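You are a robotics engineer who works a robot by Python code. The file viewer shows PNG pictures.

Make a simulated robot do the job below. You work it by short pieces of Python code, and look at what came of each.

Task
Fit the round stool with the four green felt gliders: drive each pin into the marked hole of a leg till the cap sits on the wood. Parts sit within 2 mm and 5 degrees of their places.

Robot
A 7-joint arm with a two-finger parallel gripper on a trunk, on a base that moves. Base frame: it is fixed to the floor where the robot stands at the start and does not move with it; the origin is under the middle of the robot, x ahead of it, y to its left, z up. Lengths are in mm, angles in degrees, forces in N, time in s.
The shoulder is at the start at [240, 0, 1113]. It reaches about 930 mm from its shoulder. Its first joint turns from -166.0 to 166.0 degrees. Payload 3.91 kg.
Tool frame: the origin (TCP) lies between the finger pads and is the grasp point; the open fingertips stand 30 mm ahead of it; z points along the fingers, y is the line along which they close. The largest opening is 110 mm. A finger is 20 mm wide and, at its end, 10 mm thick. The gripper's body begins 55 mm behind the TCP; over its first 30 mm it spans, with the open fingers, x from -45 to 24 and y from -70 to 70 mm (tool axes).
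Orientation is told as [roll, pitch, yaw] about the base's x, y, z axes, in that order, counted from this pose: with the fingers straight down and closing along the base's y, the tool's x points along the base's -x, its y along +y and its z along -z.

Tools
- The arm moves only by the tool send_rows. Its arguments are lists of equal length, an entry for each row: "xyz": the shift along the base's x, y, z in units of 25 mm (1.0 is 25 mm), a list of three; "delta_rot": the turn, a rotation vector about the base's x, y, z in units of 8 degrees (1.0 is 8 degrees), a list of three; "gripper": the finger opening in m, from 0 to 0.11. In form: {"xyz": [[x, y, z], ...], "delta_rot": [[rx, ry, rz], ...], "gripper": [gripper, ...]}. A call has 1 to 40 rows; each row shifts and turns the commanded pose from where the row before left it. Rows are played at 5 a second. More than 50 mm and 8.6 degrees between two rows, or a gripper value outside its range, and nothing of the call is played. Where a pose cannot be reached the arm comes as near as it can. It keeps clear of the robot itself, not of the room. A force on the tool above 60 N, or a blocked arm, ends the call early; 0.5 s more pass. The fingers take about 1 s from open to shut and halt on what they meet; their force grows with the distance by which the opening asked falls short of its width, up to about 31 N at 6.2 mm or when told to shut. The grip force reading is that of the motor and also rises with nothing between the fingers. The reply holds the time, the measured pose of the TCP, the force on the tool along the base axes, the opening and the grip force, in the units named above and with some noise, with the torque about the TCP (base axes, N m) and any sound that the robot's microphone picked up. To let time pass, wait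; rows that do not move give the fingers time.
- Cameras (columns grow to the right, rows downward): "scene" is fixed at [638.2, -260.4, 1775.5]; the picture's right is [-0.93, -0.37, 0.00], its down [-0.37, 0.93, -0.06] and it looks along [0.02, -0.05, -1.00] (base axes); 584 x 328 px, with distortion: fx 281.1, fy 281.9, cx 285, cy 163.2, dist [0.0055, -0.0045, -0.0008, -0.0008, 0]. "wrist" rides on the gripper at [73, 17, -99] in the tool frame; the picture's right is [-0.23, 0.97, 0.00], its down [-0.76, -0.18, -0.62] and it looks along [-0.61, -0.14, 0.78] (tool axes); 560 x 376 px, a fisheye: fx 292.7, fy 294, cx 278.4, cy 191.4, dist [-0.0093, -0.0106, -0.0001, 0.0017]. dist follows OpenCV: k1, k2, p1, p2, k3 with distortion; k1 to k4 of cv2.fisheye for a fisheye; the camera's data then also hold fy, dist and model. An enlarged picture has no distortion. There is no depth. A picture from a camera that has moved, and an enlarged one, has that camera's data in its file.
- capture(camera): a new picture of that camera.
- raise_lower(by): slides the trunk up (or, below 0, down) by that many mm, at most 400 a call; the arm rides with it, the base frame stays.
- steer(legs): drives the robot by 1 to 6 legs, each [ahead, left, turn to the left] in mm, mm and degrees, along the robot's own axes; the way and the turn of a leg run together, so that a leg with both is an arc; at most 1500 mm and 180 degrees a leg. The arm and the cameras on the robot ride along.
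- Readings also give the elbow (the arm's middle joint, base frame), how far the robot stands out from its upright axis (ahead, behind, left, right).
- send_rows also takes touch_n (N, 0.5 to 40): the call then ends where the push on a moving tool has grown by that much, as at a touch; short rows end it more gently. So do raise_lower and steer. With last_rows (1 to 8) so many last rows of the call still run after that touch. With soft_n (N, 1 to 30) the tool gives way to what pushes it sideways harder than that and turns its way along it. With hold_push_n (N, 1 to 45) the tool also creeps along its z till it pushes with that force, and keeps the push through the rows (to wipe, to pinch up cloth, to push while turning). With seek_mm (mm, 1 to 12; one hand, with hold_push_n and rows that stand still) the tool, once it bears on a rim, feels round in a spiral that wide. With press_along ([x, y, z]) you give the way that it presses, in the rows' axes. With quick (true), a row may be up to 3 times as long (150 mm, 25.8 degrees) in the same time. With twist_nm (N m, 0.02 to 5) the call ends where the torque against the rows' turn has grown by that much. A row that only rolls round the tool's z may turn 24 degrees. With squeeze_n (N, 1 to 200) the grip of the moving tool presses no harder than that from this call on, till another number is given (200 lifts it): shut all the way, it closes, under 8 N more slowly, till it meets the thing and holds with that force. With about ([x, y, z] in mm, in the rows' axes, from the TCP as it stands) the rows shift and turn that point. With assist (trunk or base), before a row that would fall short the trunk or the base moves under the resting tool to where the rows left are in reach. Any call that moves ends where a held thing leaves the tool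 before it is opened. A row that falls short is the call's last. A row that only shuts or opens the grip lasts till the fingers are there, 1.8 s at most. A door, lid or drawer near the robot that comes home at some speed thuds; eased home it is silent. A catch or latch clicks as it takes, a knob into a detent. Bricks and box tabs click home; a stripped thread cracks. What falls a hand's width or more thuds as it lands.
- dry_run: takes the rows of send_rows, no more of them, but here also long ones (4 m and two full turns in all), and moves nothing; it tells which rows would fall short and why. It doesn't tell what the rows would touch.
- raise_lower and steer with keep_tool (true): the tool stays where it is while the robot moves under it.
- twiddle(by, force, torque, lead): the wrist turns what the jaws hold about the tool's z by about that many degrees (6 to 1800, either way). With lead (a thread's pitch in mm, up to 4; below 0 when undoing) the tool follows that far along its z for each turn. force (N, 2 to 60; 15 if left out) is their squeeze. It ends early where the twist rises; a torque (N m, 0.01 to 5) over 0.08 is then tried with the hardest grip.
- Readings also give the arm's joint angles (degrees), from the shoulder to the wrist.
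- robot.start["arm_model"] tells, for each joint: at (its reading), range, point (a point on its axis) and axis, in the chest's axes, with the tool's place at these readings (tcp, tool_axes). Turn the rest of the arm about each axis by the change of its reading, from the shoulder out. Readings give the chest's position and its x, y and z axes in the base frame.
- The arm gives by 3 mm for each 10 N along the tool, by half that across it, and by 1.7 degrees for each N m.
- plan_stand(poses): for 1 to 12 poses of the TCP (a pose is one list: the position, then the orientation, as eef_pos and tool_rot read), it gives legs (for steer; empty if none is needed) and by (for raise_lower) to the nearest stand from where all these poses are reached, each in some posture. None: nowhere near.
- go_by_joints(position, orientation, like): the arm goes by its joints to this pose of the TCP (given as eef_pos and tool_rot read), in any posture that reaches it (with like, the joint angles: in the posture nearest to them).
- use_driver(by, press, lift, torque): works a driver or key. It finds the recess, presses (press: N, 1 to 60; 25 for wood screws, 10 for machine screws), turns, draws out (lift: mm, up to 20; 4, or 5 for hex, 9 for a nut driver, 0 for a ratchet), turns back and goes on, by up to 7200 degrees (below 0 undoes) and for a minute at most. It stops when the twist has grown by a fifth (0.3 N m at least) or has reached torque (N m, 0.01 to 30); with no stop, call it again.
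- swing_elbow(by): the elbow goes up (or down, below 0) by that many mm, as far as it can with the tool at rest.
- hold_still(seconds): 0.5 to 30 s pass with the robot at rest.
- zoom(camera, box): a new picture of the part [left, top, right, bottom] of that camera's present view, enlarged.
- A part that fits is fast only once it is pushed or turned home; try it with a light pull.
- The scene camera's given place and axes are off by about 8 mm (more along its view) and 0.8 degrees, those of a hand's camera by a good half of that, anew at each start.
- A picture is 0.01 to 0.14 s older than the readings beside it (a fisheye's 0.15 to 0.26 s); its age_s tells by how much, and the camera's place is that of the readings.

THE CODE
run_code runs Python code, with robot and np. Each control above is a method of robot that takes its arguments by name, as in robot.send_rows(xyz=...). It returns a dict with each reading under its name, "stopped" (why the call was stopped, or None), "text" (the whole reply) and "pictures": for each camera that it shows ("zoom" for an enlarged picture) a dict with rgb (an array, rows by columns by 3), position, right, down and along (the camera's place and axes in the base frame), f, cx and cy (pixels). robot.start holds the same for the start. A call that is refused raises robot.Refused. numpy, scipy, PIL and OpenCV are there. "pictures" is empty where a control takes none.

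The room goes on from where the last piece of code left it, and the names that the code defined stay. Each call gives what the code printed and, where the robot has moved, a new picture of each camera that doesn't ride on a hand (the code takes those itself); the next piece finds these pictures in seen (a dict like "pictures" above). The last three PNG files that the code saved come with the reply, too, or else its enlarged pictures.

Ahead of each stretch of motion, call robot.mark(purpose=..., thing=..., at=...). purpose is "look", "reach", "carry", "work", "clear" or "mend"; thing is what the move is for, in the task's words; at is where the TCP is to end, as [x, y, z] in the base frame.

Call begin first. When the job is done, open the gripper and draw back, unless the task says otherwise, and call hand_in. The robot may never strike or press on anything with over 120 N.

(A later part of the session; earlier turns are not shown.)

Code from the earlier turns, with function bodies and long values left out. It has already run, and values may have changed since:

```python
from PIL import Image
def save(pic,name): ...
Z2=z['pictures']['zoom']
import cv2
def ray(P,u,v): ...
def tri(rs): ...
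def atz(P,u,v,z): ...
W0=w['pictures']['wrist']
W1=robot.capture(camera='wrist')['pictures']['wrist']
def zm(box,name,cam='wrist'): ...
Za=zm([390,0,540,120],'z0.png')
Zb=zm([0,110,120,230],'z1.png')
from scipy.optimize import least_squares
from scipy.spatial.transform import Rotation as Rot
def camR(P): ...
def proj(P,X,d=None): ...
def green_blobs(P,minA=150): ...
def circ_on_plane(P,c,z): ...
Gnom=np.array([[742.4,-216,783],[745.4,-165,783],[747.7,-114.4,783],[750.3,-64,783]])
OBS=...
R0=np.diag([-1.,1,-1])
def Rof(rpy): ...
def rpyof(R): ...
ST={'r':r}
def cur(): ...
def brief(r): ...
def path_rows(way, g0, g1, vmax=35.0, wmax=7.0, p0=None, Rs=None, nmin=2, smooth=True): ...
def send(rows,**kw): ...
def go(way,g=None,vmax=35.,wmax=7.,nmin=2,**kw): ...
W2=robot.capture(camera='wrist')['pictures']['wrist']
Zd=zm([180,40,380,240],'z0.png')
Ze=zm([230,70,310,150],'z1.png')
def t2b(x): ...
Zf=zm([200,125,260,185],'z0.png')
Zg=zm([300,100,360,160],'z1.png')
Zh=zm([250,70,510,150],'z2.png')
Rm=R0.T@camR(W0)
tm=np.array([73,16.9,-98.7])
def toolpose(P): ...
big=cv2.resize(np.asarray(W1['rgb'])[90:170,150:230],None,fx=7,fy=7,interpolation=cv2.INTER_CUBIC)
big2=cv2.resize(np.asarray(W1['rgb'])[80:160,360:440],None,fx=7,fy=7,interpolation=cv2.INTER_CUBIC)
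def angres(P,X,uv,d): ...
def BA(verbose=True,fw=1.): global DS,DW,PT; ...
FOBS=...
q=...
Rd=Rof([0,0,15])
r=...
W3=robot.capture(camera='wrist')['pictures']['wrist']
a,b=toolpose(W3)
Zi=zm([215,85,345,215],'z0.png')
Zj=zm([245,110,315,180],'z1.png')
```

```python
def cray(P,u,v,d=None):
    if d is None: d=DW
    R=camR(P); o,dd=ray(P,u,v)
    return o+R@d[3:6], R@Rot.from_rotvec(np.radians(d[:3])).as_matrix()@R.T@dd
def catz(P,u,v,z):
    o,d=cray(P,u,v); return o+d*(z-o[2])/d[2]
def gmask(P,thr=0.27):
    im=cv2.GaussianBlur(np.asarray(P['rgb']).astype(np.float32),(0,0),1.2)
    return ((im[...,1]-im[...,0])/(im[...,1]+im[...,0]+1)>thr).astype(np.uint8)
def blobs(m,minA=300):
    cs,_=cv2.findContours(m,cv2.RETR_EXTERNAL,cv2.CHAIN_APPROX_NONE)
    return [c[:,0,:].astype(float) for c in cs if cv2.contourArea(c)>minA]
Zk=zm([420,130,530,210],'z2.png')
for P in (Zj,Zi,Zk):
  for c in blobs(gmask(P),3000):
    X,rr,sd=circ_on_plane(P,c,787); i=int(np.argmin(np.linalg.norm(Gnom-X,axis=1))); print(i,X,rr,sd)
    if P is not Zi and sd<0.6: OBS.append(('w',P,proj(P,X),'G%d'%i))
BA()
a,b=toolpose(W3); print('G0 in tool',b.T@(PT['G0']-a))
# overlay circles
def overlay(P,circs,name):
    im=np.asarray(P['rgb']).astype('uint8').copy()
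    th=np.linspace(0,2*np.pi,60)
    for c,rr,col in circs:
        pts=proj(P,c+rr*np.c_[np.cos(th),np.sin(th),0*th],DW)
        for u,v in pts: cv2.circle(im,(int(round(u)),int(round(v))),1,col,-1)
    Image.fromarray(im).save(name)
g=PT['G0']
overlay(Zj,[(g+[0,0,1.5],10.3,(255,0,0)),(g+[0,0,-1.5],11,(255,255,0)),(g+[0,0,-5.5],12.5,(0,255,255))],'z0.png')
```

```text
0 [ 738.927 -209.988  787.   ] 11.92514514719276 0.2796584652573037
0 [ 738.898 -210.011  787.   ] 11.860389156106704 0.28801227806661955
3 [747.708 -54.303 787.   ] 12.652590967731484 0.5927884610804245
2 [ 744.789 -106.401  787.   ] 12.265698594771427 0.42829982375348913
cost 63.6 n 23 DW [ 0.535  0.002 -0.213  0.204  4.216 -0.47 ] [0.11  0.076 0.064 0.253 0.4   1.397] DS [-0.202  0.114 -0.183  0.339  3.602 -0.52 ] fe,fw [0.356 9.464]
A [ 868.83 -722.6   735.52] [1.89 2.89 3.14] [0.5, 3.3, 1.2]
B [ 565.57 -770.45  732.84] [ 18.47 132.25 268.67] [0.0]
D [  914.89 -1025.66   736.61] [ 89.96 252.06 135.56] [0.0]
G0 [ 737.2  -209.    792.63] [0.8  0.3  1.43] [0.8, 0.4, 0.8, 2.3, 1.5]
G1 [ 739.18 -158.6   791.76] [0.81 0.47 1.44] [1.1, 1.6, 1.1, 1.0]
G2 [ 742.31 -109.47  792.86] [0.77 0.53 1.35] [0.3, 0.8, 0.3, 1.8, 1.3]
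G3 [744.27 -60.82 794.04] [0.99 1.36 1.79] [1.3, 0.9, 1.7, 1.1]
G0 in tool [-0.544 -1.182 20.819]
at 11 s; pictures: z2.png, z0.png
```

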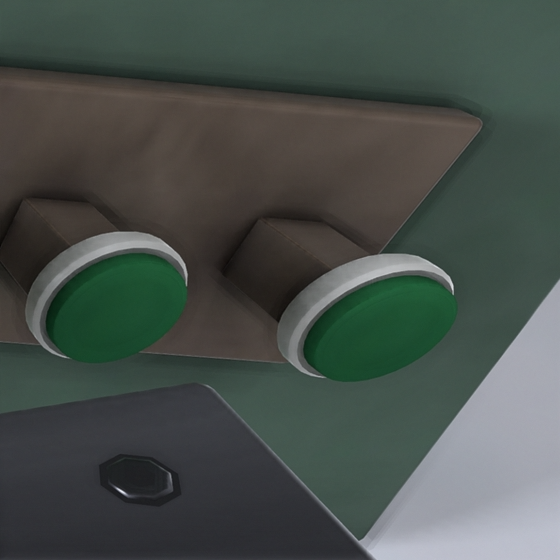

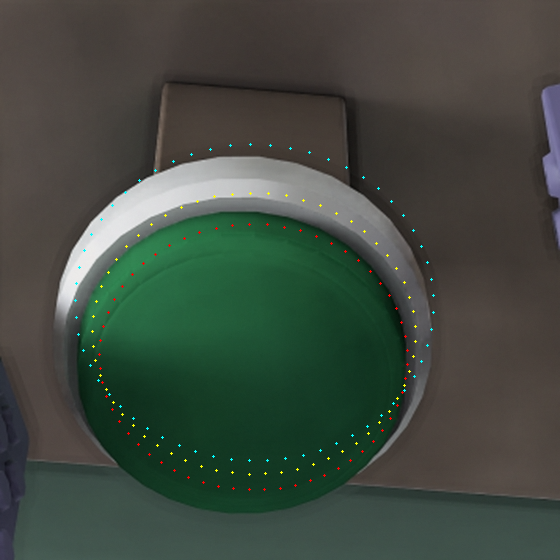

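```python
def withpose(P,pos,rpy):
    Q=dict(P); Rt=Rof(rpy); Rc=Rt@Rm
    Q['position']=np.array(pos)+Rt@tm; Q['right'],Q['down'],Q['along']=Rc.T; return Q
EE={id(Z2):([617.9,174.9,987.6],[0,0,0]),id(Za):([752.3,-372.7,988.5],[0,0,8.7]),id(Zb):([752.3,-372.7,988.5],[0,0,8.7]),id(Zh):([737.7,-211.4,864.4],[-.2,.2,8.6]),id(Zj):([737.3,-208.7,813.6],[-.3,.1,15]),id(Zk):([737.3,-208.7,813.6],[-.3,.1,15])}
OB0=list(OBS)
OBS=[(c,withpose(P,*EE[id(P)]) if id(P) in EE else P,uv,k) for c,P,uv,k in OB0]
BA()
OBS=[o for o in OB0 if o[1] is not Z2]; BA(fw=0.01)
OBS=OB0
for P in (W2,Zd,Ze,Zf,Zh,W3,Zi,Zj,Zk): print(P['position'],P['along'],P['f'],P['cx'],P['cy'],P['age_s'])
for P in (Ze,Zd,Zh):
  for c in blobs(gmask(P),1000):
    print(circ_on_plane(P,c,787))
for P in (W2,W3):
  for c in blobs(gmask(P),200):
    print(circ_on_plane(P,c,787))
```

```text
cost 51.3 n 23 DW [ 0.409 -0.12  -0.325  0.581  3.842 -0.294] [0.11  0.076 0.064 0.253 0.397 1.399] DS [-0.257  0.078 -0.049  0.178  2.512  0.979] fe,fw [0.319 9.465]
A [ 867.28 -719.98  739.49] [1.88 2.9  3.12] [0.2, 2.2, 0.8]
B [ 565.43 -769.36  732.32] [ 18.68 131.89 268.83] [0.0]
D [  913.56 -1025.98   738.62] [ 89.38 252.76 134.65] [0.0]
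G0 [ 737.89 -209.52  793.66] [0.8  0.3  1.43] [0.6, 0.2, 0.7, 2.2, 1.5]
G1 [ 740.08 -159.11  792.75] [0.81 0.47 1.44] [0.9, 1.3, 1.0, 0.8]
G2 [ 743.32 -110.2   792.97] [0.77 0.52 1.35] [0.5, 0.5, 0.5, 1.6, 1.2]
G3 [745.97 -60.31 792.56] [1.   1.36 1.8 ] [0.8, 0.9, 1.4, 1.1]
cost 31.2 n 19 DW [-0.219  0.703 -0.89   8.399  4.008  1.639] [0.26  0.206 0.164 2.433 2.662 2.739] DS [-0.55  -0.25  -1.077 -1.479  4.073  4.199] fe,fw [-0.006  9.995]
A [ 876.82 -701.42  745.75] [5.28 7.5  8.8 ] [0.6, 0.2]
B [ 578.42 -760.92  727.5 ] [ 16.02 130.5  269.73] [0.0]
D [  934.03 -1017.35   734.89] [ 96.08 250.33 134.68] [0.0]
G0 [ 740.63 -199.3   791.15] [2.41 2.37 3.21] [0.7, 0.7, 1.6, 1.1]
G1 [ 742.33 -148.47  789.45] [2.37 2.44 3.57] [1.1, 0.4, 0.2]
G2 [ 743.14 -100.67  793.51] [2.34 2.71 3.4 ] [0.8, 0.5, 0.9, 0.5]
G3 [744.92 -51.13 793.63] [2.37 2.91 3.43] [1.2, 0.7, 1.0, 0.5]
[ 661.8 -205.4  962.3] [ 0.62  -0.051 -0.783] 292.7 278.4 191.4 0.242
[ 661.8 -205.4  962.3] [ 0.62  -0.051 -0.783] 707.5 274.9 429.4 0.242
[ 661.8 -205.4  962.3] [ 0.62  -0.051 -0.783] 1855.2 337.4 823.1 0.242
[ 661.8 -205.4  962.3] [ 0.62  -0.051 -0.783] 2089.1 637.9 549.0 0.242
[ 661.8 -205.4  962.3] [ 0.62  -0.051 -0.783] 454.1 46.9 445.9 0.242
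[ 661.4 -210.3  912.1] [ 0.623  0.018 -0.782] 292.7 278.4 191.4 0.227
[ 661.4 -210.3  912.1] [ 0.623  0.018 -0.782] 1180.4 272.6 459.6 0.227
[ 661.4 -210.3  912.1] [ 0.623  0.018 -0.782] 2089.1 267.6 619.1 0.227
[ 661.4 -210.3  912.1] [ 0.623  0.018 -0.782] 812.9 -429.4 364.4 0.227
(array([ 735.366, -207.42 ,  787.   ]), np.float64(11.292331000478233), np.float64(0.15705926426634506))
(array([ 735.261, -207.47 ,  787.   ]), np.float64(11.028452704771189), np.float64(0.15349342851362316))
(array([ 738.112, -157.59 ,  787.   ]), np.float64(11.162650297290378), np.float64(0.18452095183872871))
(array([ 735.172, -207.567,  787.   ]), np.float64(10.80346789209093), np.float64(0.19305350526743617))
(array([ 738.051, -157.656,  787.   ]), np.float64(10.938391874105482), np.float64(0.2084788663178989))
(array([ 740.894, -107.518,  787.   ]), np.float64(11.199035249608526), np.float64(0.3035458353870744))
(array([743.849, -57.107, 787.   ]), np.float64(11.590125965404866), np.float64(0.4506067089103902))
(array([743.704, -57.193, 787.   ]), np.float64(11.037068352694693), np.float64(0.5059319254922554))
(array([ 740.626, -107.81 ,  787.   ]), np.float64(10.662045084365403), np.float64(0.35660030871945525))
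(array([ 737.737, -157.917,  787.   ]), np.float64(10.506637749406142), np.float64(0.27331906792410643))
(array([ 734.838, -207.726,  787.   ]), np.float64(10.40269079240908), np.float64(0.25130915830574724))
(array([747.398, -54.655, 787.   ]), np.float64(11.811491265157123), np.float64(0.6292392533875981))
(array([ 744.593, -106.97 ,  787.   ]), np.float64(11.60096074440901), np.float64(0.4891399747133727))
(array([ 740.115, -156.535,  787.   ]), np.float64(9.818443179119715), np.float64(2.0270258649277357))
(array([ 738.734, -210.357,  787.   ]), np.float64(11.294938178684184), np.float64(0.37334324117483636))
at 11 s; pictures: none, as the robot has not moved
```

```python
def still(t=0.5):
    q=robot.hold_still(seconds=t); ST['r']=q; brief(q); return q
def cap(name=None):
    P=robot.capture(camera='wrist')['pictures']['wrist']
    if name: save(P,name)
    a,b=toolpose(P); print('camtool',a.round(2),rpyof(b).round(2)); return P
still()
W4=cap()
Zj=zm([245,110,315,180],'z1.png'); Zk=zm([420,130,530,210],'z2.png'); Zi=zm([215,85,345,215],'z0.png')
for P in (Zj,Zk):
  for c in blobs(gmask(P),3000):
    print(circ_on_plane(P,c,787))
```

```text
t 11.2 pos [737.1, -208.5, 813.3] rot [-0.2, 0.1, 15.0] F [-0.4, -0.2, 0.4] T [-0.02, 0.01, 0.0] open 40.6 gf 0.0 stopped None
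camtool [ 736.25 -207.62  813.24] [-0.14  0.   15.04]
(array([ 739.54 , -209.556,  787.   ]), np.float64(12.053930993155783), np.float64(0.2898311422845421))
(array([748.316, -52.322, 787.   ]), np.float64(12.789593400209402), np.float64(0.6006973713427151))
(array([ 745.391, -104.92 ,  787.   ]), np.float64(12.400031039192896), np.float64(0.4339371933719449))
at 11 s; pictures: scene, z1.png, z2.png, z0.png
```

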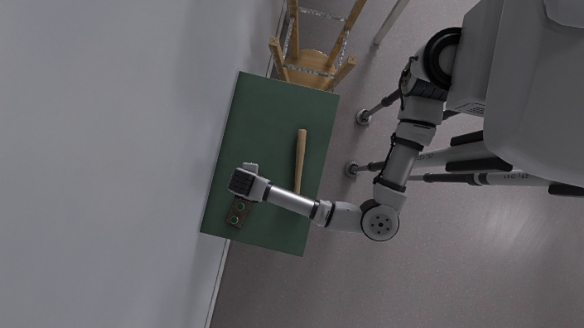

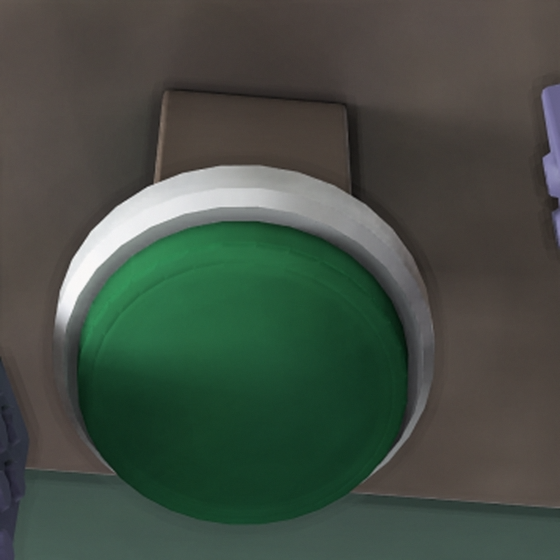

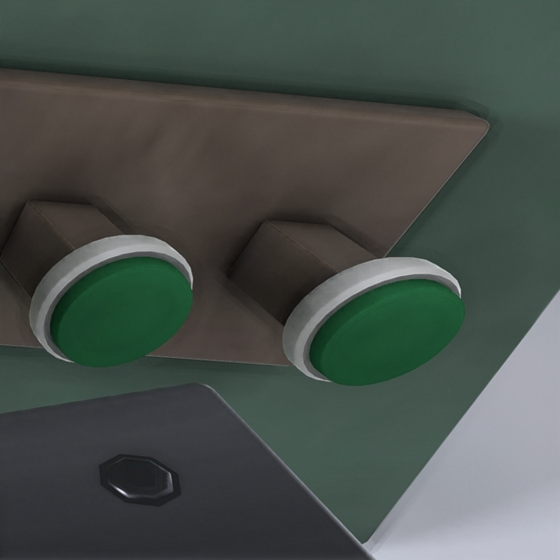

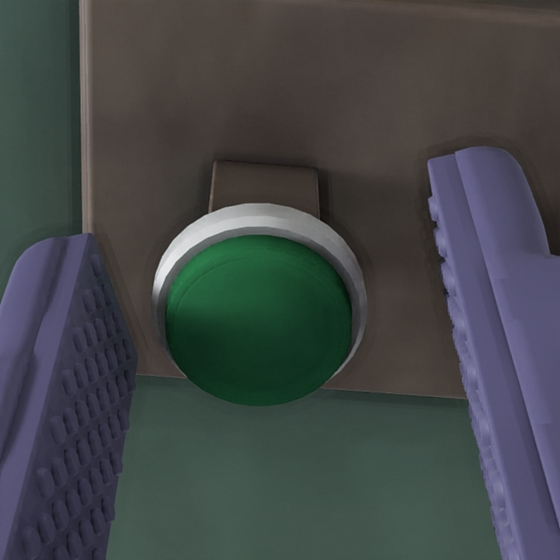

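```python
OBS=[o for o in OB0 if (o[0]=='s' or o[1] is Z2 or o[1] is Za or o[1] is Zb)]
for P in (Zj,Zk):
  for c in blobs(gmask(P),3000):
    X,rr,sd=circ_on_plane(P,c,790); i=int(np.argmin(np.linalg.norm(Gnom-X,axis=1))); OBS.append(('w',P,proj(P,X),'G%d'%i))
FOBS+=[(Zi,np.array([92,234.]),1,-1,40.6),(Zi,np.array([137,358.]),-1,-1,40.6),(Zi,np.array([428,160.]),1,1,40.6)]
BA()
a,b=toolpose(W4); print('G0 in tool',b.T@(PT['G0']-a))
g=PT['G0']
o,d=cray(Zj,*[o[2] for o in OBS if o[1] is Zj][0]); g=o+d*(g[2]-o[2])/d[2]; print(g,b.T@(g-a))
overlay(Zj,[(g+[0,0,1.5],10.3,(255,0,0)),(g+[0,0,-1.5],11,(255,255,0)),(g+[0,0,-5.5],12.5,(0,255,255))],'z0.png')
overlay(Zk,[(PT['G3']+[0,0,1.5],10.3,(255,0,0)),(PT['G3']+[0,0,-1.5],11,(255,255,0)),(PT['G3']+[0,0,-5.5],12.5,(0,255,255))],'z1.png')
```

```text
cost 7.1 n 19 DW [ 0.036  0.174 -0.078 -0.383  3.109 -1.893] [0.125 0.089 0.067 0.268 0.412 1.376] DS [-0.292  0.017 -0.16   0.454  2.116 -2.411] fe,fw [0.637 9.555]
A [ 869.85 -721.21  737.46] [1.97 2.89 3.22] [0.2, 3.1, 1.1]
B [ 566.78 -770.1   732.59] [ 18.25 131.68 268.96] [0.0]
D [  916.38 -1025.28   736.92] [ 91.18 251.64 135.54] [0.0]
G0 [ 738.56 -209.38  793.78] [0.84 0.36 1.42] [0.3, 0.4, 0.2, 0.1]
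G1 [ 741.17 -158.76  794.09] [0.91 0.8  1.45] [0.0, 0.3, 0.2]
G2 [ 743.47 -108.46  794.73] [0.81 0.62 1.33] [0.2, 0.3, 0.2, 0.1]
G3 [745.89 -58.25 795.2 ] [1.1  1.63 1.83] [0.3, 0.4, 0.2]
G0 in tool [-1.778 -2.248 19.463]
[ 738.572 -209.498  793.785] [-1.757 -2.365 19.463]
at 11 s; pictures: z0.png, z1.png
```

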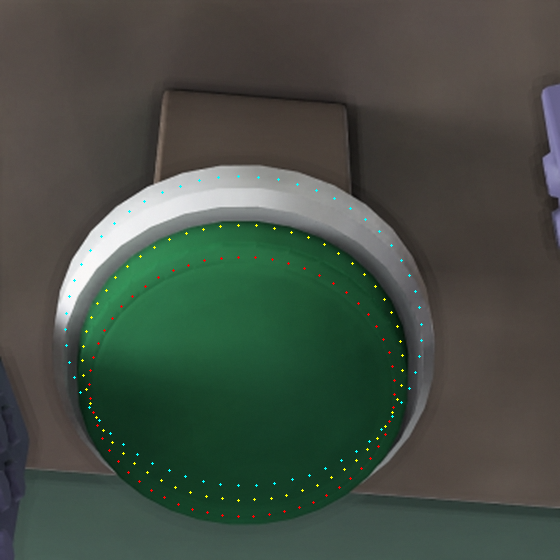

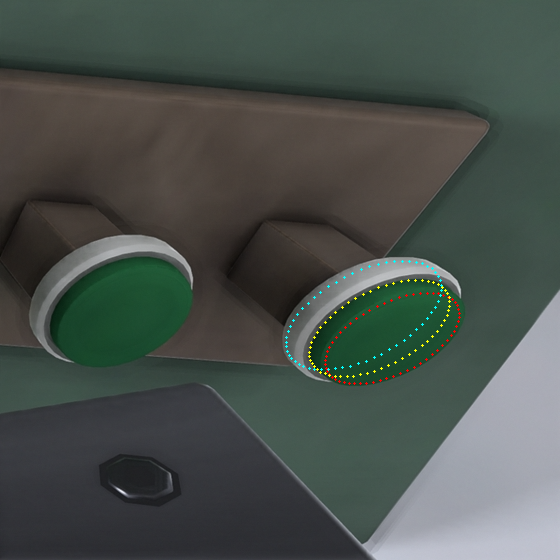

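```python
def rows_of(ds,gs,drs=None):
    return dict(xyz=[(np.array(d,float)/25).tolist() for d in ds],delta_rot=[(np.array(d,float)/8).tolist() for d in (drs if drs is not None else [[0,0,0]]*len(ds))],gripper=[float(g) for g in gs])
robot.mark(purpose='reach',thing='green felt glider',at=[739.4,-210.3,815.3])
r=send(rows_of([[2.3,-1.8,2.0],[0,0,0],[0,0,0],[0,0,0]],[0.036,0.0,0.0,0.0]))
W5=cap()
Zj=zm([245,110,315,180],'z1.png'); Zi=zm([215,85,345,215],'z0.png')
```

```text
t 12.3 pos [739.2, -208.3, 816.1] rot [-0.2, 0.1, 15.0] F [-0.1, -0.2, -0.4] T [-0.01, 0.02, 0.01] open 24.2 gf 31.1 stopped None
camtool [ 738.86 -209.66  814.47] [-0.21  0.07 15.04]
at 12 s; pictures: scene, z1.png, z0.png
```

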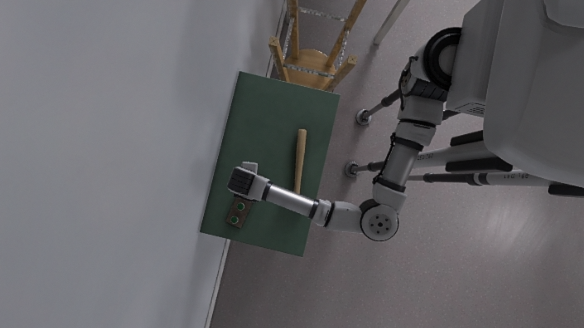

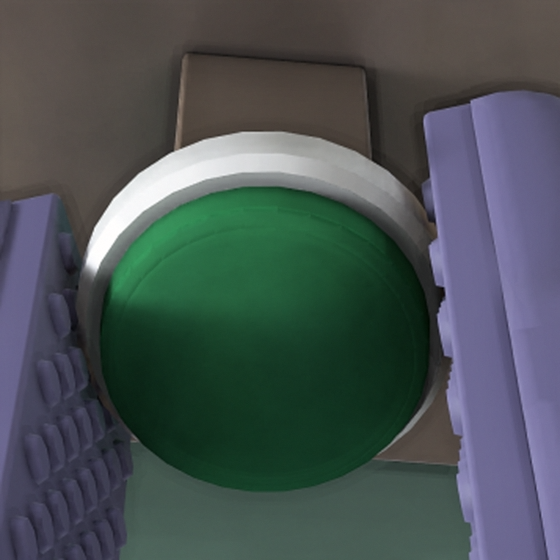

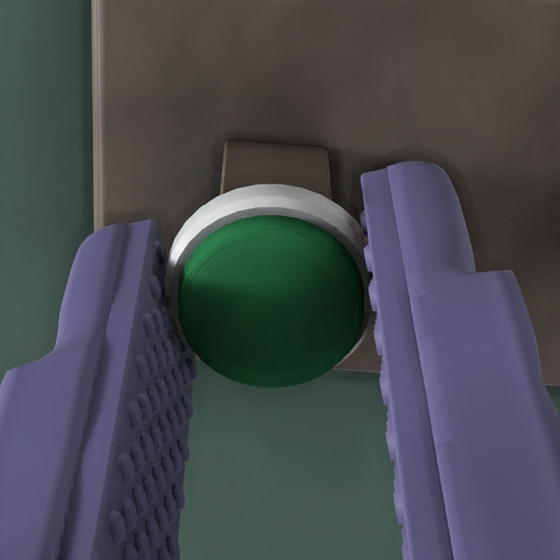

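```python
def cur():
    P=robot.capture(camera='wrist')['pictures']['wrist']; return toolpose(P)
def addstill(rows,n=2):
    for i in range(n):
        rows['xyz'].append([0,0,0]); rows['delta_rot'].append([0,0,0]); rows['gripper'].append(rows['gripper'][-1])
    return rows
def cat(*rs): return {k:sum([list(r[k]) for r in rs],[]) for k in ('xyz','delta_rot','gripper')}
def go(way,g=None,vmax=35.,wmax=7.,nmin=2,st=2,**kw):
    if g is None: g=ST['g']
    return send(addstill(path_rows(way,ST['g'],g,vmax,wmax,nmin=nmin),st),**kw)
p,R=cur()
robot.mark(purpose='carry',thing='green felt glider',at=[870,-721,845])
up=rows_of([[0,0,4],[0,0,10],[0,0,14],[0,0,16]],[0]*4)
Rd=Rof([0,0,8.7])
rest=path_rows([(p+[10,-40,62],R),([860,-690,872],Rd),([870,-721,845],Rd)],0,0,vmax=42,p0=p+[0,0,44],Rs=R)
r=send(addstill(cat(up,rest)))
print(r['joint angles'])
W6=cap('w6.png')
Zl=zm([235,80,325,170],'z0.png'); Zm=zm([245,110,315,180],'z1.png')
```

```text
t 16.6 pos [869.1, -724.1, 846.5] rot [0.2, 0.2, 8.8] F [0.5, -0.6, 0.0] T [0.04, 0.03, 0.01] open 24.2 gf 30.9 stopped None
[-30.9, 80.1, 91.7, 107.2, 100.0, 91.7, 103.6]
camtool [ 869.43 -722.53  846.78] [0.3  0.02 9.03]
at 17 s; pictures: scene, w6.png, z0.png, z1.png
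```

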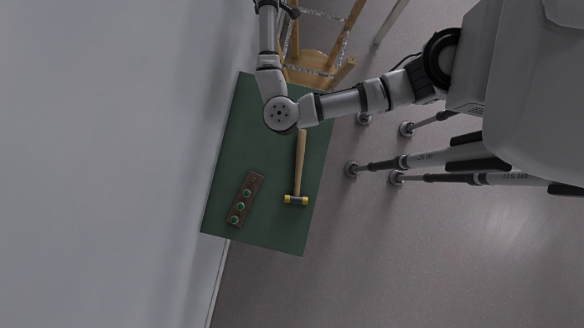

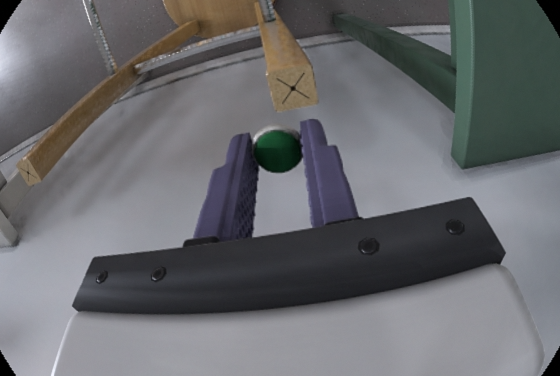

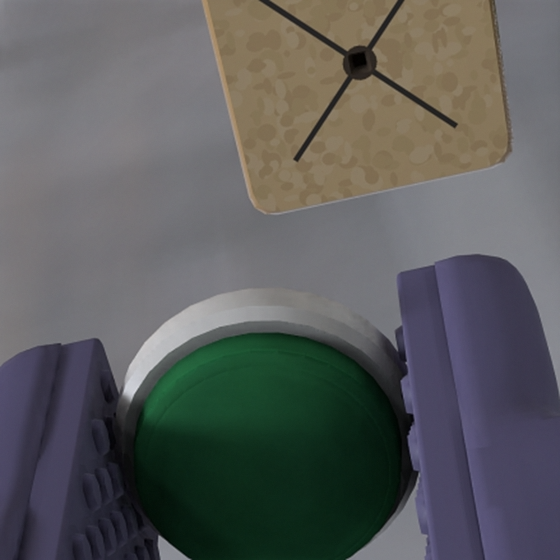

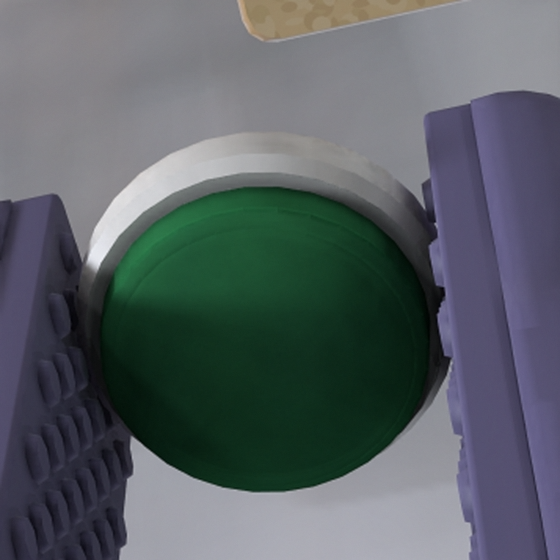

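```python
Zn=zm([262,58,324,120],'z0.png'); Zo=zm([0,143,62,205],'z1.png'); Zp=zm([0,0,200,200],'z2.png')
for Z in (Zn,Zo,Zp): print(Z['f'],Z['cx'],Z['cy'])
print(proj(Zn,PT['A'],DW),proj(Zo,PT['D'],DW))
```

```text
2089.1 165.9 1054.9
1013.1 1496.3 373.4
255.8 548.4 548.4
[174.164 328.69 ] [295.644 294.093]
at 17 s; pictures: z0.png, z1.png, z2.png
```

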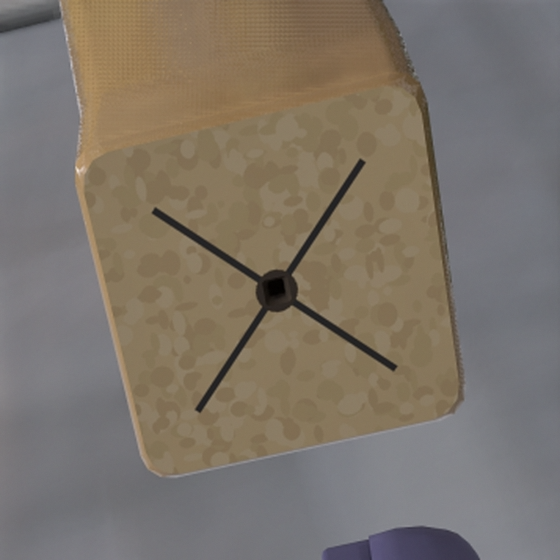

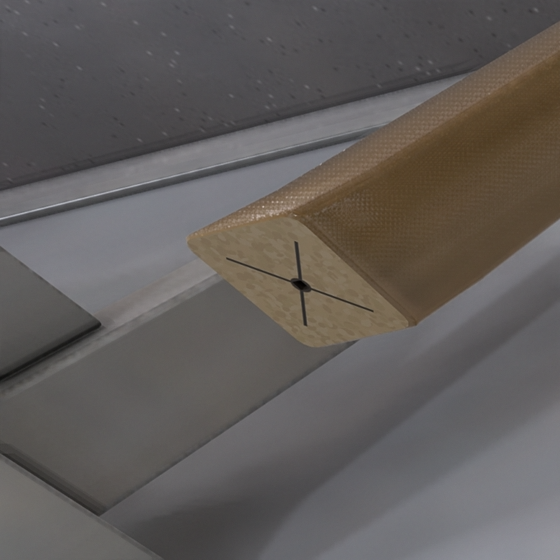

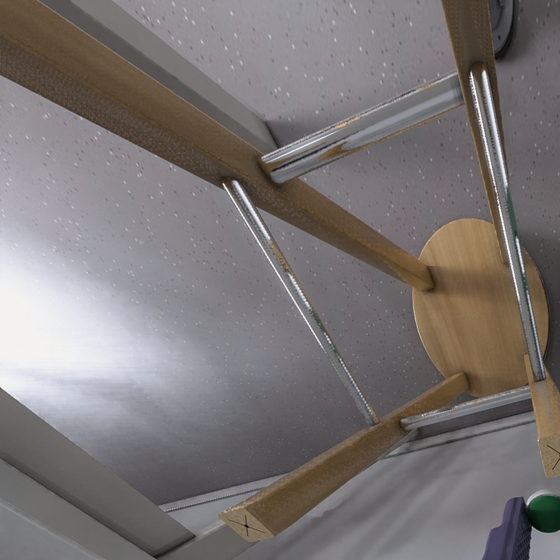

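```python
OBS=[o for o in OBS if not(o[1] is Z2 and o[3]=='A')]
OBS+=[('w',Zn,np.array([276.5,290.]),'A'),('w',Zo,np.array([301,285.]),'D')]
BA()
from scipy.optimize import minimize
def face_tilt(P,ctr,ends):
    # the X is a square cross: find the plane through ctr on which it is one
    def f(x):
        n=np.array([x[0],x[1],1.]); Q=[]
        for u,v in ends:
            o,d=cray(P,u,v); Q.append(o+d*((ctr-o)@n)/(d@n))
        Q=np.array(Q); a=Q[2]-Q[0]; b=Q[3]-Q[1]
        return [np.linalg.norm(a)-np.linalg.norm(b),a@b/np.linalg.norm(a)],np.linalg.norm(a),np.linalg.norm(b),Q
    s=least_squares(lambda x:f(x)[0],[0,0.]); print('level:',f([0,0])[:3],'fit tilt deg',np.degrees(s.x),f(s.x)[1:3]); return f([0,0])[3]
print(face_tilt(Zn,PT['A'],[(153,210.5),(362,160),(396,368.5),(198,411)]))
print(face_tilt(Zo,PT['D'],[(226.5,258.5),(296,241.5),(373.5,311),(305.5,325.5)]))
```

```text
cost 5.8 n 20 DW [ 0.132  0.087 -0.035 -0.179  3.45  -2.339] [0.117 0.084 0.068 0.258 0.395 1.368] DS [-0.51   0.029  0.052  0.177 -0.066  4.115] fe,fw [0.724 9.566]
A [ 863.15 -711.09  748.54] [0.97 0.47 1.89] [0.8, 0.9, 0.3]
B [ 565.01 -765.5   730.52] [ 19.09 130.66 269.4 ] [0.0]
D [  908.39 -1009.28   746.25] [ 4.03 10.    7.02] [0.5, 0.2]
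G0 [ 738.12 -209.42  794.37] [0.82 0.36 1.41] [0.8, 0.5, 0.0, 0.1]
G1 [ 740.66 -158.93  794.45] [0.89 0.8  1.44] [0.3, 0.2, 0.1]
G2 [ 743.14 -108.7   795.24] [0.8  0.61 1.32] [0.2, 0.4, 0.2, 0.1]
G3 [745.71 -58.68 795.82] [1.09 1.62 1.82] [0.4, 0.4, 0.2]
level: ([np.float64(0.11210271097310098), np.float64(0.04939882870454106)], np.float64(27.931979921273502), np.float64(27.8198772103004)) fit tilt deg [-0.147 -0.743] (np.float64(27.8588676916012), np.float64(27.858867691601656))
[[ 854.685 -722.29   748.535]
 [ 851.62  -702.847  748.535]
 [ 871.237 -699.791  748.535]
 [ 874.059 -719.292  748.535]]
level: ([np.float64(0.0973720039346091), np.float64(-0.11097979817187834)], np.float64(28.125798420995938), np.float64(28.02842641706133)) fit tilt deg [0.139 0.139] (np.float64(28.04715549547707), np.float64(28.047155495476936))
[[  899.996 -1020.595   746.252]
 [  896.88  -1000.944   746.252]
 [  916.6    -997.893   746.252]
 [  919.438 -1017.58    746.252]]
at 17 s; pictures: none, as the robot has not moved
```

```python
def glider_in_tool(P,zt=None,Rf=None):
    a,b=toolpose(P); c=max(blobs(gmask(P,0.25),3000),key=len)
    rs=[cray(P,u,v) for u,v in c]; o=b.T@(rs[0][0]-a); D=np.array([b.T@d for _,d in rs])
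    def fit(z):
        pts=(o+D*((z-o[2])/D[:,2:]))[:,:2]
        s=np.linalg.lstsq(np.c_[2*pts,np.ones(len(pts))],(pts**2).sum(1),rcond=None)[0]
        rr=np.sqrt(s[2]+s[0]**2+s[1]**2); return np.array([s[0],s[1],z]),rr,np.std(np.linalg.norm(pts-s[:2],axis=1))
    if zt is None:
        r0=fit(20.)[1]; zt=o[2]+(20-o[2])*Rf/r0
    return fit(zt)
a,b=toolpose(W5); gt=b.T@(PT['G0']-a); print(gt)
print(glider_in_tool(Zj,gt[2]),glider_in_tool(Zm,gt[2]))
gt,RF,_=glider_in_tool(Zm,gt[2]); ax=b.T@np.array([0,0,-1.]); print('axis in tool',ax)
def tcp_for(hole,gt,ax,h,yaw=8.7):
    # felt middle h above the hole, pin upright
    Rt=Rof([0,0,yaw]); v=Rt@ax; Rt=Rot.from_rotvec(np.cross(v,[0,0,-1.])).as_matrix()@Rt
    return hole+[0,0,h]-Rt@gt,Rt
pt,Rt=tcp_for(PT['A'],gt,ax,40); print(pt,rpyof(Rt))
robot.mark(purpose='carry',thing='green felt glider',at=pt.tolist())
r=go([(pt,Rt)],vmax=18,st=3)
W7=cap(); Zq=zm([245,90,325,170],'z0.png')
```

```text
[ 0.633  0.504 20.101]
(array([ 0.068, -0.382, 20.101]), np.float64(11.633202396204865), np.float64(0.26778604830213465)) (array([ 0.096, -0.354, 20.101]), np.float64(11.598542330602355), np.float64(0.23055854435247755))
axis in tool [-0.001  0.004  1.   ]
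[ 863.203 -710.65   808.634] [-0.214  0.071  8.7  ]
t 18.3 pos [862.8, -709.7, 807.8] rot [-0.2, -0.1, 8.3] F [0.3, -0.1, 0.1] T [0.01, -0.01, 0.01] open 24.2 gf 31.3 stopped None
camtool [ 862.55 -710.14  806.01] [-0.12  0.1   8.36]
at 18 s; pictures: scene, z0.png
```

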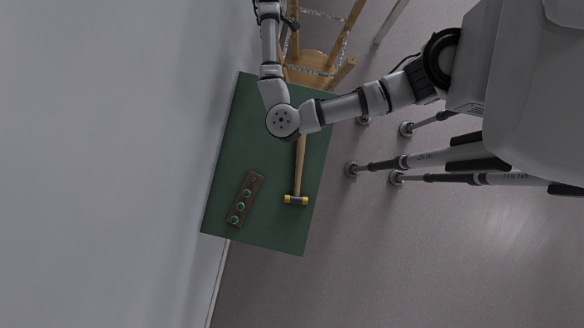

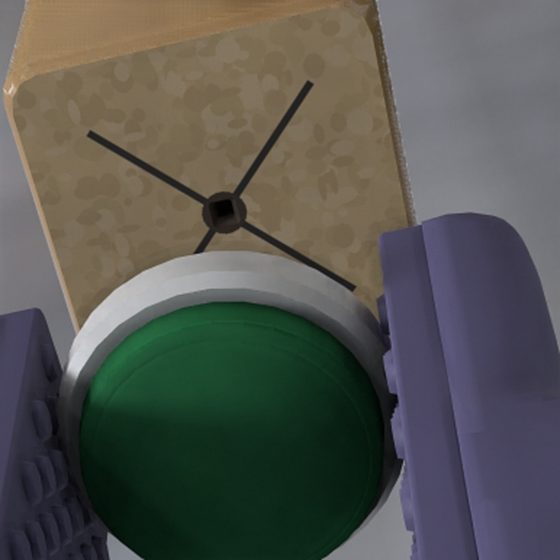

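```python
def hole_px(P,guess,rad=34):
    im=np.asarray(P['rgb']).astype(np.float32).mean(2); u0,v0=[int(round(x)) for x in guess]
    sub=cv2.GaussianBlur(im,(0,0),0.8)[v0-rad:v0+rad+1,u0-rad:u0+rad+1]
    wood=np.percentile(sub,75); m=(sub<0.68*wood).astype(np.uint8)
    k=max(5,int(rad*0.45))|1
    m=cv2.morphologyEx(m,cv2.MORPH_OPEN,cv2.getStructuringElement(cv2.MORPH_ELLIPSE,(k,k)))
    n,lab,st,ce=cv2.connectedComponentsWithStats(m); i=1+np.argmin(np.linalg.norm(ce[1:]-rad,axis=1))
    return ce[i]+[u0-rad,v0-rad],st[i]
uv,st=hole_px(Zq,(224,212)); print(uv,st, hole_px(Zn,(276,290)))
OBS.append(('w',Zq,uv,'A')); BA()
a,b=toolpose(W5); gt=b.T@(PT['G0']-a); gt,RF,_=glider_in_tool(Zm,gt[2]); print(gt,RF)
a,b=toolpose(W7); h=catz(Zq,*uv,PT['A'][2]); print('hole',h,'glider',a+b@gt,'axis',b@ax)
print([catz(Zq,*e,PT['A'][2]) for e in [(88,132),(311,82),(355,288)]])
print(np.linalg.norm(catz(Zq,88,132,PT['A'][2])-catz(Zq,355,288,PT['A'][2])),np.linalg.norm(catz(Zn,153,210.5,PT['A'][2])-catz(Zn,396,368.5,PT['A'][2])))
```

```text
[223.747 212.211] [  12   14   45   42 1495] (array([276.21 , 290.388]), array([  14,   13,   42,   43, 1426], dtype=int32))
cost 12.8 n 21 DW [ 0.224  0.082 -0.034 -0.163  3.691 -2.284] [0.114 0.083 0.067 0.254 0.389 1.366] DS [-0.535  0.043  0.117  0.133 -0.164  4.856] fe,fw [0.721 9.556]
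A [ 862.37 -711.19  747.27] [0.95 0.33 1.86] [0.9, 1.8, 0.7, 1.1]
B [ 564.24 -764.87  730.28] [ 19.33 130.55 269.44] [0.0]
D [  908.69 -1010.56   745.27] [4.   9.99 7.  ] [0.3, 0.1]
G0 [ 738.01 -209.39  794.37] [0.82 0.35 1.41] [0.9, 0.9, 0.2, 0.3]
G1 [ 740.43 -158.8   794.25] [0.89 0.79 1.44] [0.2, 0.3, 0.2]
G2 [ 743.06 -108.68  795.17] [0.8  0.61 1.32] [0.2, 0.6, 0.2, 0.2]
G3 [745.56 -58.93 796.01] [1.09 1.62 1.82] [0.3, 0.3, 0.1]
[ 0.077 -0.355 20.103] 11.591692844488673
hole [ 861.204 -711.196  747.273] glider [ 862.493 -710.548  785.91 ] axis [-0.001  0.002 -1.   ]
[array([ 852.902, -722.271,  747.273]), array([ 850.091, -702.786,  747.273]), array([ 869.497, -699.892,  747.273])]
27.860181410679655 28.101422700310327
at 18 s; pictures: none, as the robot has not moved
```

```python
robot.mark(purpose='carry',thing='green felt glider',at=[861.7,-710.8,785])
ds=[[-0.9,-0.65,-4],[0,0,-4]]+[[0,0,-1.5]]*13
r=send(rows_of(ds,[0]*len(ds)),touch_n=4)
print(r['text'])
still()
W8=cap(); Zr=zm([235,95,325,185],'z0.png')
```

```text
t 21.6 pos [864.5, -711.5, 786.5] rot [-0.2, 0.0, 8.3] F [0.7, -1.3, 0.5] T [-0.05, 0.01, 0.04] open 24.2 gf 31.0 stopped stopped in row 14: the force on the tool changed by as much as was asked; the commanded pose now lies on the row's line, as far along as the tool got
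time: 21.6
eef_pos: [864.5, -711.5, 786.5]
tool_rot: [-0.2, 0.0, 8.3]
contact_force: [0.7, -1.3, 0.5]
torque: [-0.05, 0.01, 0.04]
opening: 24.2
gripper_force: 31.0
joint angles: [-33.3, 76.3, 98.0, 106.7, 105.3, 86.2, 105.5]
elbow: [686.3, -395.5, 1023.0]
joints allow a turn about the tool's z of: [70.0, -290.0]
trunk travel left (down, up): [-628.0, 55.0]
robot x, y, heading: [169.7, -642.2, 9.0]
stands out: [722.0, 340.0, 340.0, 340.0]
chest position: [305.1, -619.7, 1112.8]
chest axes: [[0.9883, 0.1522, 0.0001], [-0.1522, 0.9883, 0.0001], [-0.0001, -0.0001, 1.0]]
stopped in row 14: the force on the tool changed by as much as was asked; the commanded pose now lies on the row's line, as far along as the tool got
t 22.1 pos [864.4, -711.4, 786.5] rot [-0.3, 0.1, 8.4] F [1.4, -2.2, -0.3] T [-0.09, -0.06, 0.0] open 24.2 gf 31.1 stopped None
camtool [ 863.06 -711.66  784.66] [-0.39 -0.11  8.34]
at 22 s; pictures: scene, z0.png
```

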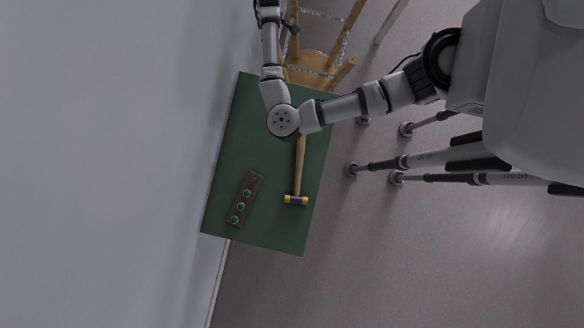

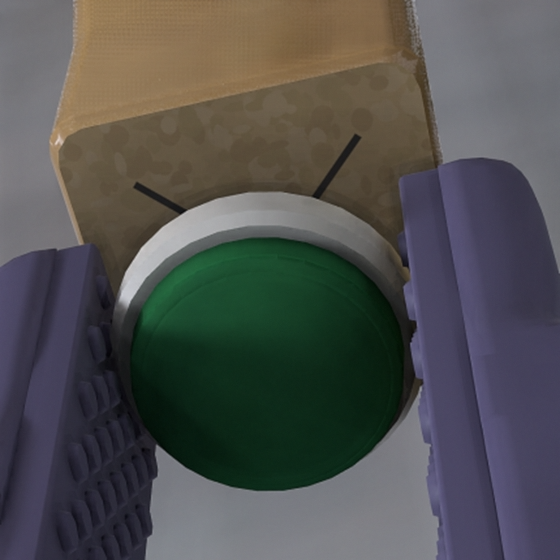

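```python
def fit_X(P,ends,idx,z0=747.,L=28.0,rot0=8.7):
    # ends: pixels of X ends, idx: which (0..3); returns the X centre in the picture's reported frame
    def model(x):
        an=np.radians(x[3]+np.array([225,135,45,315]))
        return x[:3]+L/2*np.c_[np.cos(an),np.sin(an),0*an]
    def f(x):
        Q=model(x); out=[]
        for (u,v),i in zip(ends,idx): out+=list(proj(P,Q[i],DW)-[u,v])
        return np.array(out+[(x[3]-rot0)*3])
    c0=np.mean([catz(P,*e,z0) for e in ends],0)
    s=least_squares(f,np.r_[c0,rot0]); return s.x,np.abs(s.fun).max()
print(fit_X(Zn,[(153,210.5),(362,160),(396,368.5),(198,411)],[0,1,2,3]))
print(fit_X(Zq,[(88,132),(311,82),(355,288)],[0,1,2]))
print(fit_X(Zr,[(135,184),(359,135)],[0,1]))
a,b=toolpose(W8); g2=glider_in_tool(Zr,Rf=RF); print(g2, a+b@g2[0]); g2=glider_in_tool(Zr,gt[2]); print(g2,a+b@g2[0])
print([catz(Zr,*e,746.5) for e in [(135,184),(359,135)]])
```

```text
(array([ 863.117, -711.021,  747.595,    8.715]), np.float64(0.8533929676282241))
(array([ 861.668, -711.128,  746.284,    8.487]), np.float64(0.6393831995342509))
(array([ 862.303, -711.733,  747.176,    8.593]), np.float64(0.32227305436041753))
(array([-0.055, -0.43 , 20.411]), np.float64(11.591692844488671), np.float64(0.2302983996476264)) [ 863.238 -712.206  764.248]
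(array([ 0.125, -0.387, 20.103]), np.float64(11.562675652967696), np.float64(0.22972189948848631)) [ 863.053 -712.189  764.556]
[array([ 854.277, -723.091,  746.5  ]), array([ 851.351, -703.414,  746.5  ])]
at 22 s; pictures: none, as the robot has not moved
```

```python
robot.mark(purpose='work',thing='green felt glider',at=[863,-711.5,780])
r=send(rows_of([[0,0,0]]*6,[0]*6),hold_push_n=25)
print(r['text'])
W9=cap(); Zs=zm([235,95,325,185],'z0.png')
```

```text
t 23.5 pos [863.1, -711.8, 781.8] rot [-0.5, -0.2, 8.2] F [0.5, -1.6, 23.0] T [-0.13, -0.01, 0.01] open 24.2 gf 30.5 stopped None
time: 23.5
eef_pos: [863.1, -711.8, 781.8]
tool_rot: [-0.5, -0.2, 8.2]
contact_force: [0.5, -1.6, 23.0]
mean force: [0.16, -2.31, 14.74]
torque: [-0.13, -0.01, 0.01]
opening: 24.2
gripper_force: 30.5
joint angles: [-33.4, 75.9, 98.7, 106.3, 105.9, 85.3, 105.8]
elbow: [687.6, -395.9, 1018.9]
joints allow a turn about the tool's z of: [70.0, -290.0]
trunk travel left (down, up): [-628.0, 55.0]
robot x, y, heading: [169.7, -642.2, 9.0]
stands out: [722.0, 340.0, 340.0, 340.0]
chest position: [303.8, -619.4, 1114.0]
chest axes: [[0.9884, 0.1522, 0.0019], [-0.1522, 0.9884, -0.0004], [-0.0019, 0.0001, 1.0]]
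camtool [ 862.77 -710.17  781.1 ] [-0.49 -0.27  8.37]
at 24 s; pictures: scene, z0.png
```

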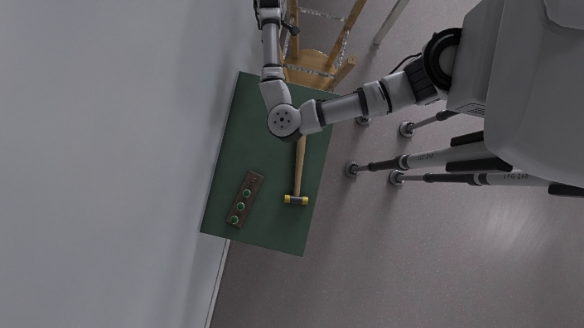

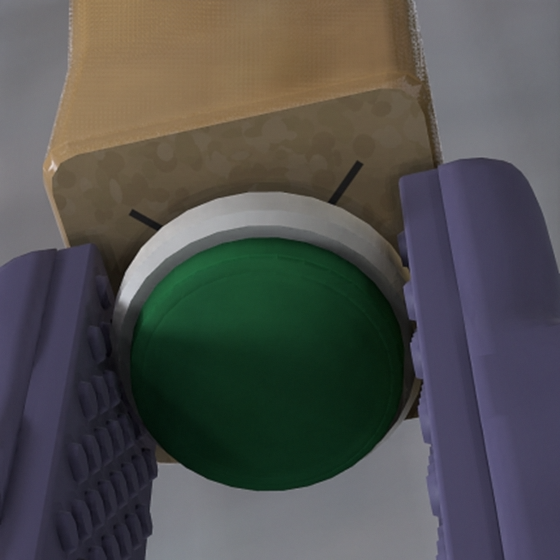

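```python
print(fit_X(Zs,[(131,211),(361,162)],[0,1]))
r=send(rows_of([[0,0,0]]*6,[0]*6),hold_push_n=43)
print(r['text'])
W10=cap(); Zt=zm([235,95,325,185],'z0.png')
print(glider_in_tool(Zt,Rf=RF))
```

```text
(array([ 862.256, -710.323,  748.589,    8.536]), np.float64(0.49140117081259405))
t 24.9 pos [862.5, -711.5, 780.0] rot [-0.1, -0.1, 8.3] F [-2.9, -1.5, 44.9] T [0.15, 0.29, 0.01] open 24.2 gf 31.0 stopped None
time: 24.9
eef_pos: [862.5, -711.5, 780.0]
tool_rot: [-0.1, -0.1, 8.3]
contact_force: [-2.9, -1.5, 44.9]
mean force: [-1.24, -1.66, 38.55]
torque: [0.15, 0.29, 0.01]
opening: 24.2
gripper_force: 31.0
joint angles: [-33.0, 76.0, 98.9, 105.9, 105.9, 85.4, 105.9]
elbow: [689.5, -395.6, 1018.6]
joints allow a turn about the tool's z of: [70.0, -300.0]
trunk travel left (down, up): [-628.0, 55.0]
robot x, y, heading: [169.7, -642.2, 9.0]
stands out: [722.0, 340.0, 340.0, 340.0]
chest position: [302.9, -619.4, 1114.0]
chest axes: [[0.9884, 0.1522, 0.0033], [-0.1522, 0.9884, -0.0008], [-0.0034, 0.0003, 1.0]]
camtool [ 862.67 -711.64  778.8 ] [-0.1  -0.21  8.35]
(array([-0.06 , -0.43 , 20.315]), np.float64(11.591692844488673), np.float64(0.2298363045691438))
at 25 s; pictures: scene, z0.png
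```

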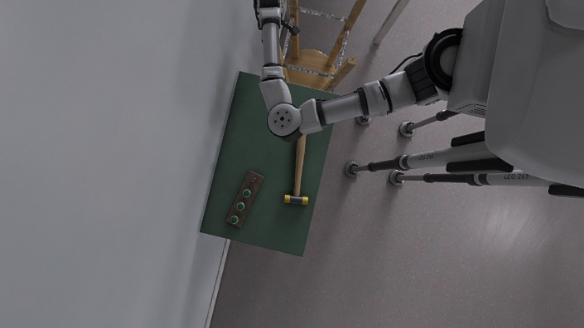

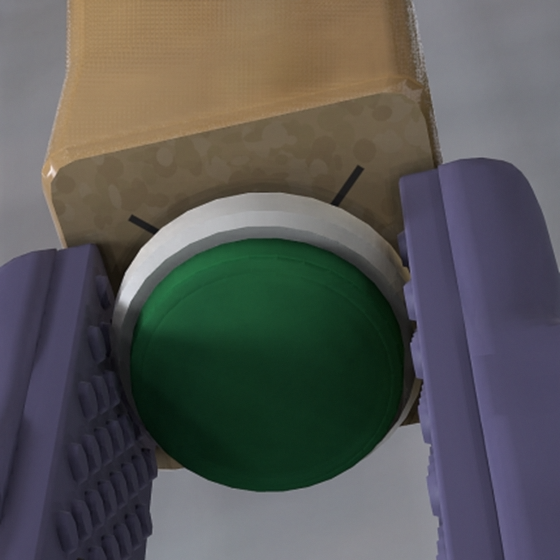

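```python
x,e=fit_X(Zt,[(130,216),(362,166)],[0,1]); a,b=toolpose(W10); print(x,e,'felt mid above wood',(a+b@np.array([-.06,-.43,20.3]))-x[:3])
robot.mark(purpose='clear',thing='green felt glider',at=[862.5,-711.5,781])
r=send(rows_of([[0,0,0]]*4,[0]*4),hold_push_n=2)
print(r['text'])
```

```text
[ 861.838 -711.533  747.675    8.516] 0.5511924961155934 felt mid above wood [ 1.029 -0.542 10.826]
t 26.0 pos [862.6, -711.5, 780.0] rot [0.0, 0.0, 8.3] F [1.4, -4.2, 0.3] T [0.04, -0.07, 0.03] open 24.2 gf 31.1 stopped None
time: 26.0
eef_pos: [862.6, -711.5, 780.0]
tool_rot: [0.0, 0.0, 8.3]
contact_force: [1.4, -4.2, 0.3]
mean force: [1.04, -3.08, 13.28]
torque: [0.04, -0.07, 0.03]
opening: 24.2
gripper_force: 31.1
joint angles: [-33.2, 76.4, 98.9, 106.4, 105.6, 85.4, 105.5]
elbow: [687.7, -396.8, 1023.6]
joints allow a turn about the tool's z of: [70.0, -290.0]
trunk travel left (down, up): [-628.0, 55.0]
robot x, y, heading: [169.7, -642.2, 8.9]
stands out: [722.0, 340.0, 340.0, 340.0]
chest position: [305.5, -619.9, 1113.4]
chest axes: [[0.9884, 0.1521, 0.0001], [-0.1521, 0.9884, 0.0002], [-0.0001, -0.0002, 1.0]]
at 26 s; pictures: scene
```

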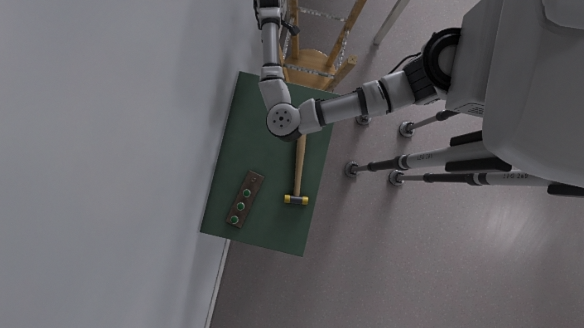

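```python
def cur():
    P=robot.capture(camera='wrist')['pictures']['wrist']; a,b=toolpose(P); r=ST['r']
    a2,b2=np.array(r['eef_pos'],float),Rof(r['tool_rot'])
    return (a+a2)/2, Rot.from_matrix([b,b2]).mean().as_matrix()
def to_glider(k,yaw):
    p,R=cur(); G=PT[k]; Rg=Rof([0,0,yaw]); T=G+[0,0,20.6]
    robot.mark(purpose='clear',thing='green felt glider',at=(p+[0,0,35]).tolist())
    send(rows_of([[0,0,0],[0,0,0],[0,0,10],[0,0,25]],[0.040]*4)) if False else None
    up=rows_of([[0,0,0],[0,0,8],[0,0,22]],[0.040]*3)
    d=T-p; d[2]=0; d/=np.linalg.norm(d)
    rest=path_rows([(np.r_[(p+40*d)[:2],850],R),(np.r_[(T-45*d)[:2],868],Rg),(T+[0,0,36],Rg)],.04,.04,vmax=44,p0=p+[0,0,30],Rs=R)
    down=rows_of([[0,0,-14],[0,0,-13],[0,0,-7],[0,0,-2]],[0.04]*4)
    rows=addstill(cat(up,rest,down),2)
    robot.mark(purpose='reach',thing='green felt glider',at=T.tolist())
    return rows
rows=to_glider('G1',25); print(len(rows['xyz'])); print(robot.dry_run(**rows)['text'])
r=send(rows); print(r['joint angles'])
W11=cap(); Zu=zm([235,95,325,185],'z0.png')
print(glider_in_tool(Zu,Rf=RF))
```

```text
25
every row is in reach
t 31.6 pos [739.2, -158.8, 812.3] rot [-0.4, 0.0, 25.4] F [-0.3, -0.3, 0.5] T [-0.01, 0.01, -0.03] open 40.5 gf 0.1 stopped None
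[-88.9, 82.9, 96.0, 88.1, 96.7, 83.7, 163.5]
camtool [ 739.72 -157.72  811.31] [-0.33  0.15 25.36]
(array([-0.365, -2.05 , 18.061]), np.float64(11.591692844488675), np.float64(0.2595882030330926))
at 32 s; pictures: scene, z0.png
```

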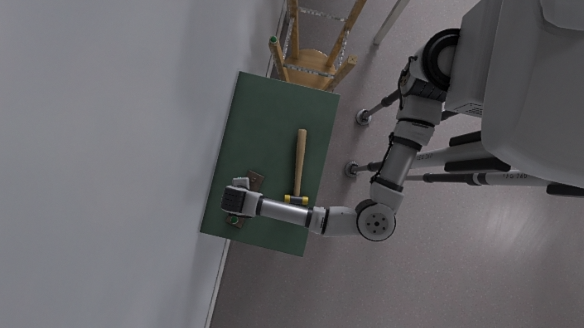

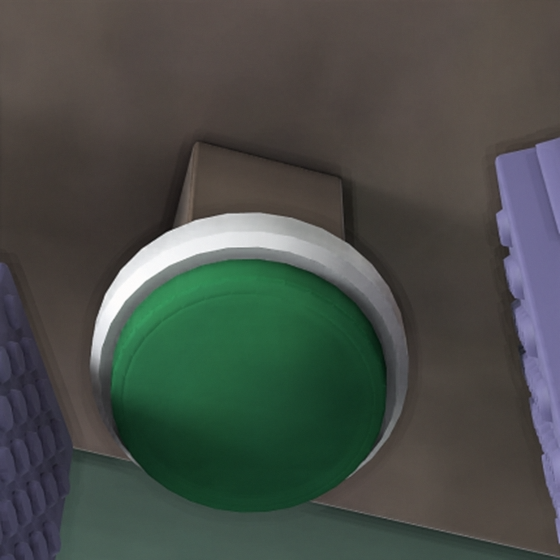

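```python
def grip_here(P,zt=23.2):
    a,b=toolpose(P); g,_,_=glider_in_tool(P,Rf=RF); d=b@(g-np.array([0,-0.38,zt]))
    print('shift',d)
    r=send(rows_of([d,[0,0,0],[0,0,0],[0,0,0]],[0.036,0,0,0]))
    Z=zm([235,90,325,180],'z0.png'); a,b=toolpose(Z); g=glider_in_tool(Z,Rf=RF); print(g)
    return g[0],b.T@np.array([0,0,-1.])
gt,ax=grip_here(Zu); print(ax)
```

```text
shift [ 1.045 -1.32   5.148]
t 32.9 pos [741.0, -159.4, 817.0] rot [-0.4, 0.0, 25.4] F [0.5, -0.2, 0.4] T [0.04, 0.0, -0.03] open 24.6 gf 31.6 stopped None
(array([-0.609, -0.274, 23.22 ]), np.float64(11.591692844488671), np.float64(0.23797320102691297))
[-0.001  0.007  1.   ]
at 33 s; pictures: scene, z0.png
```

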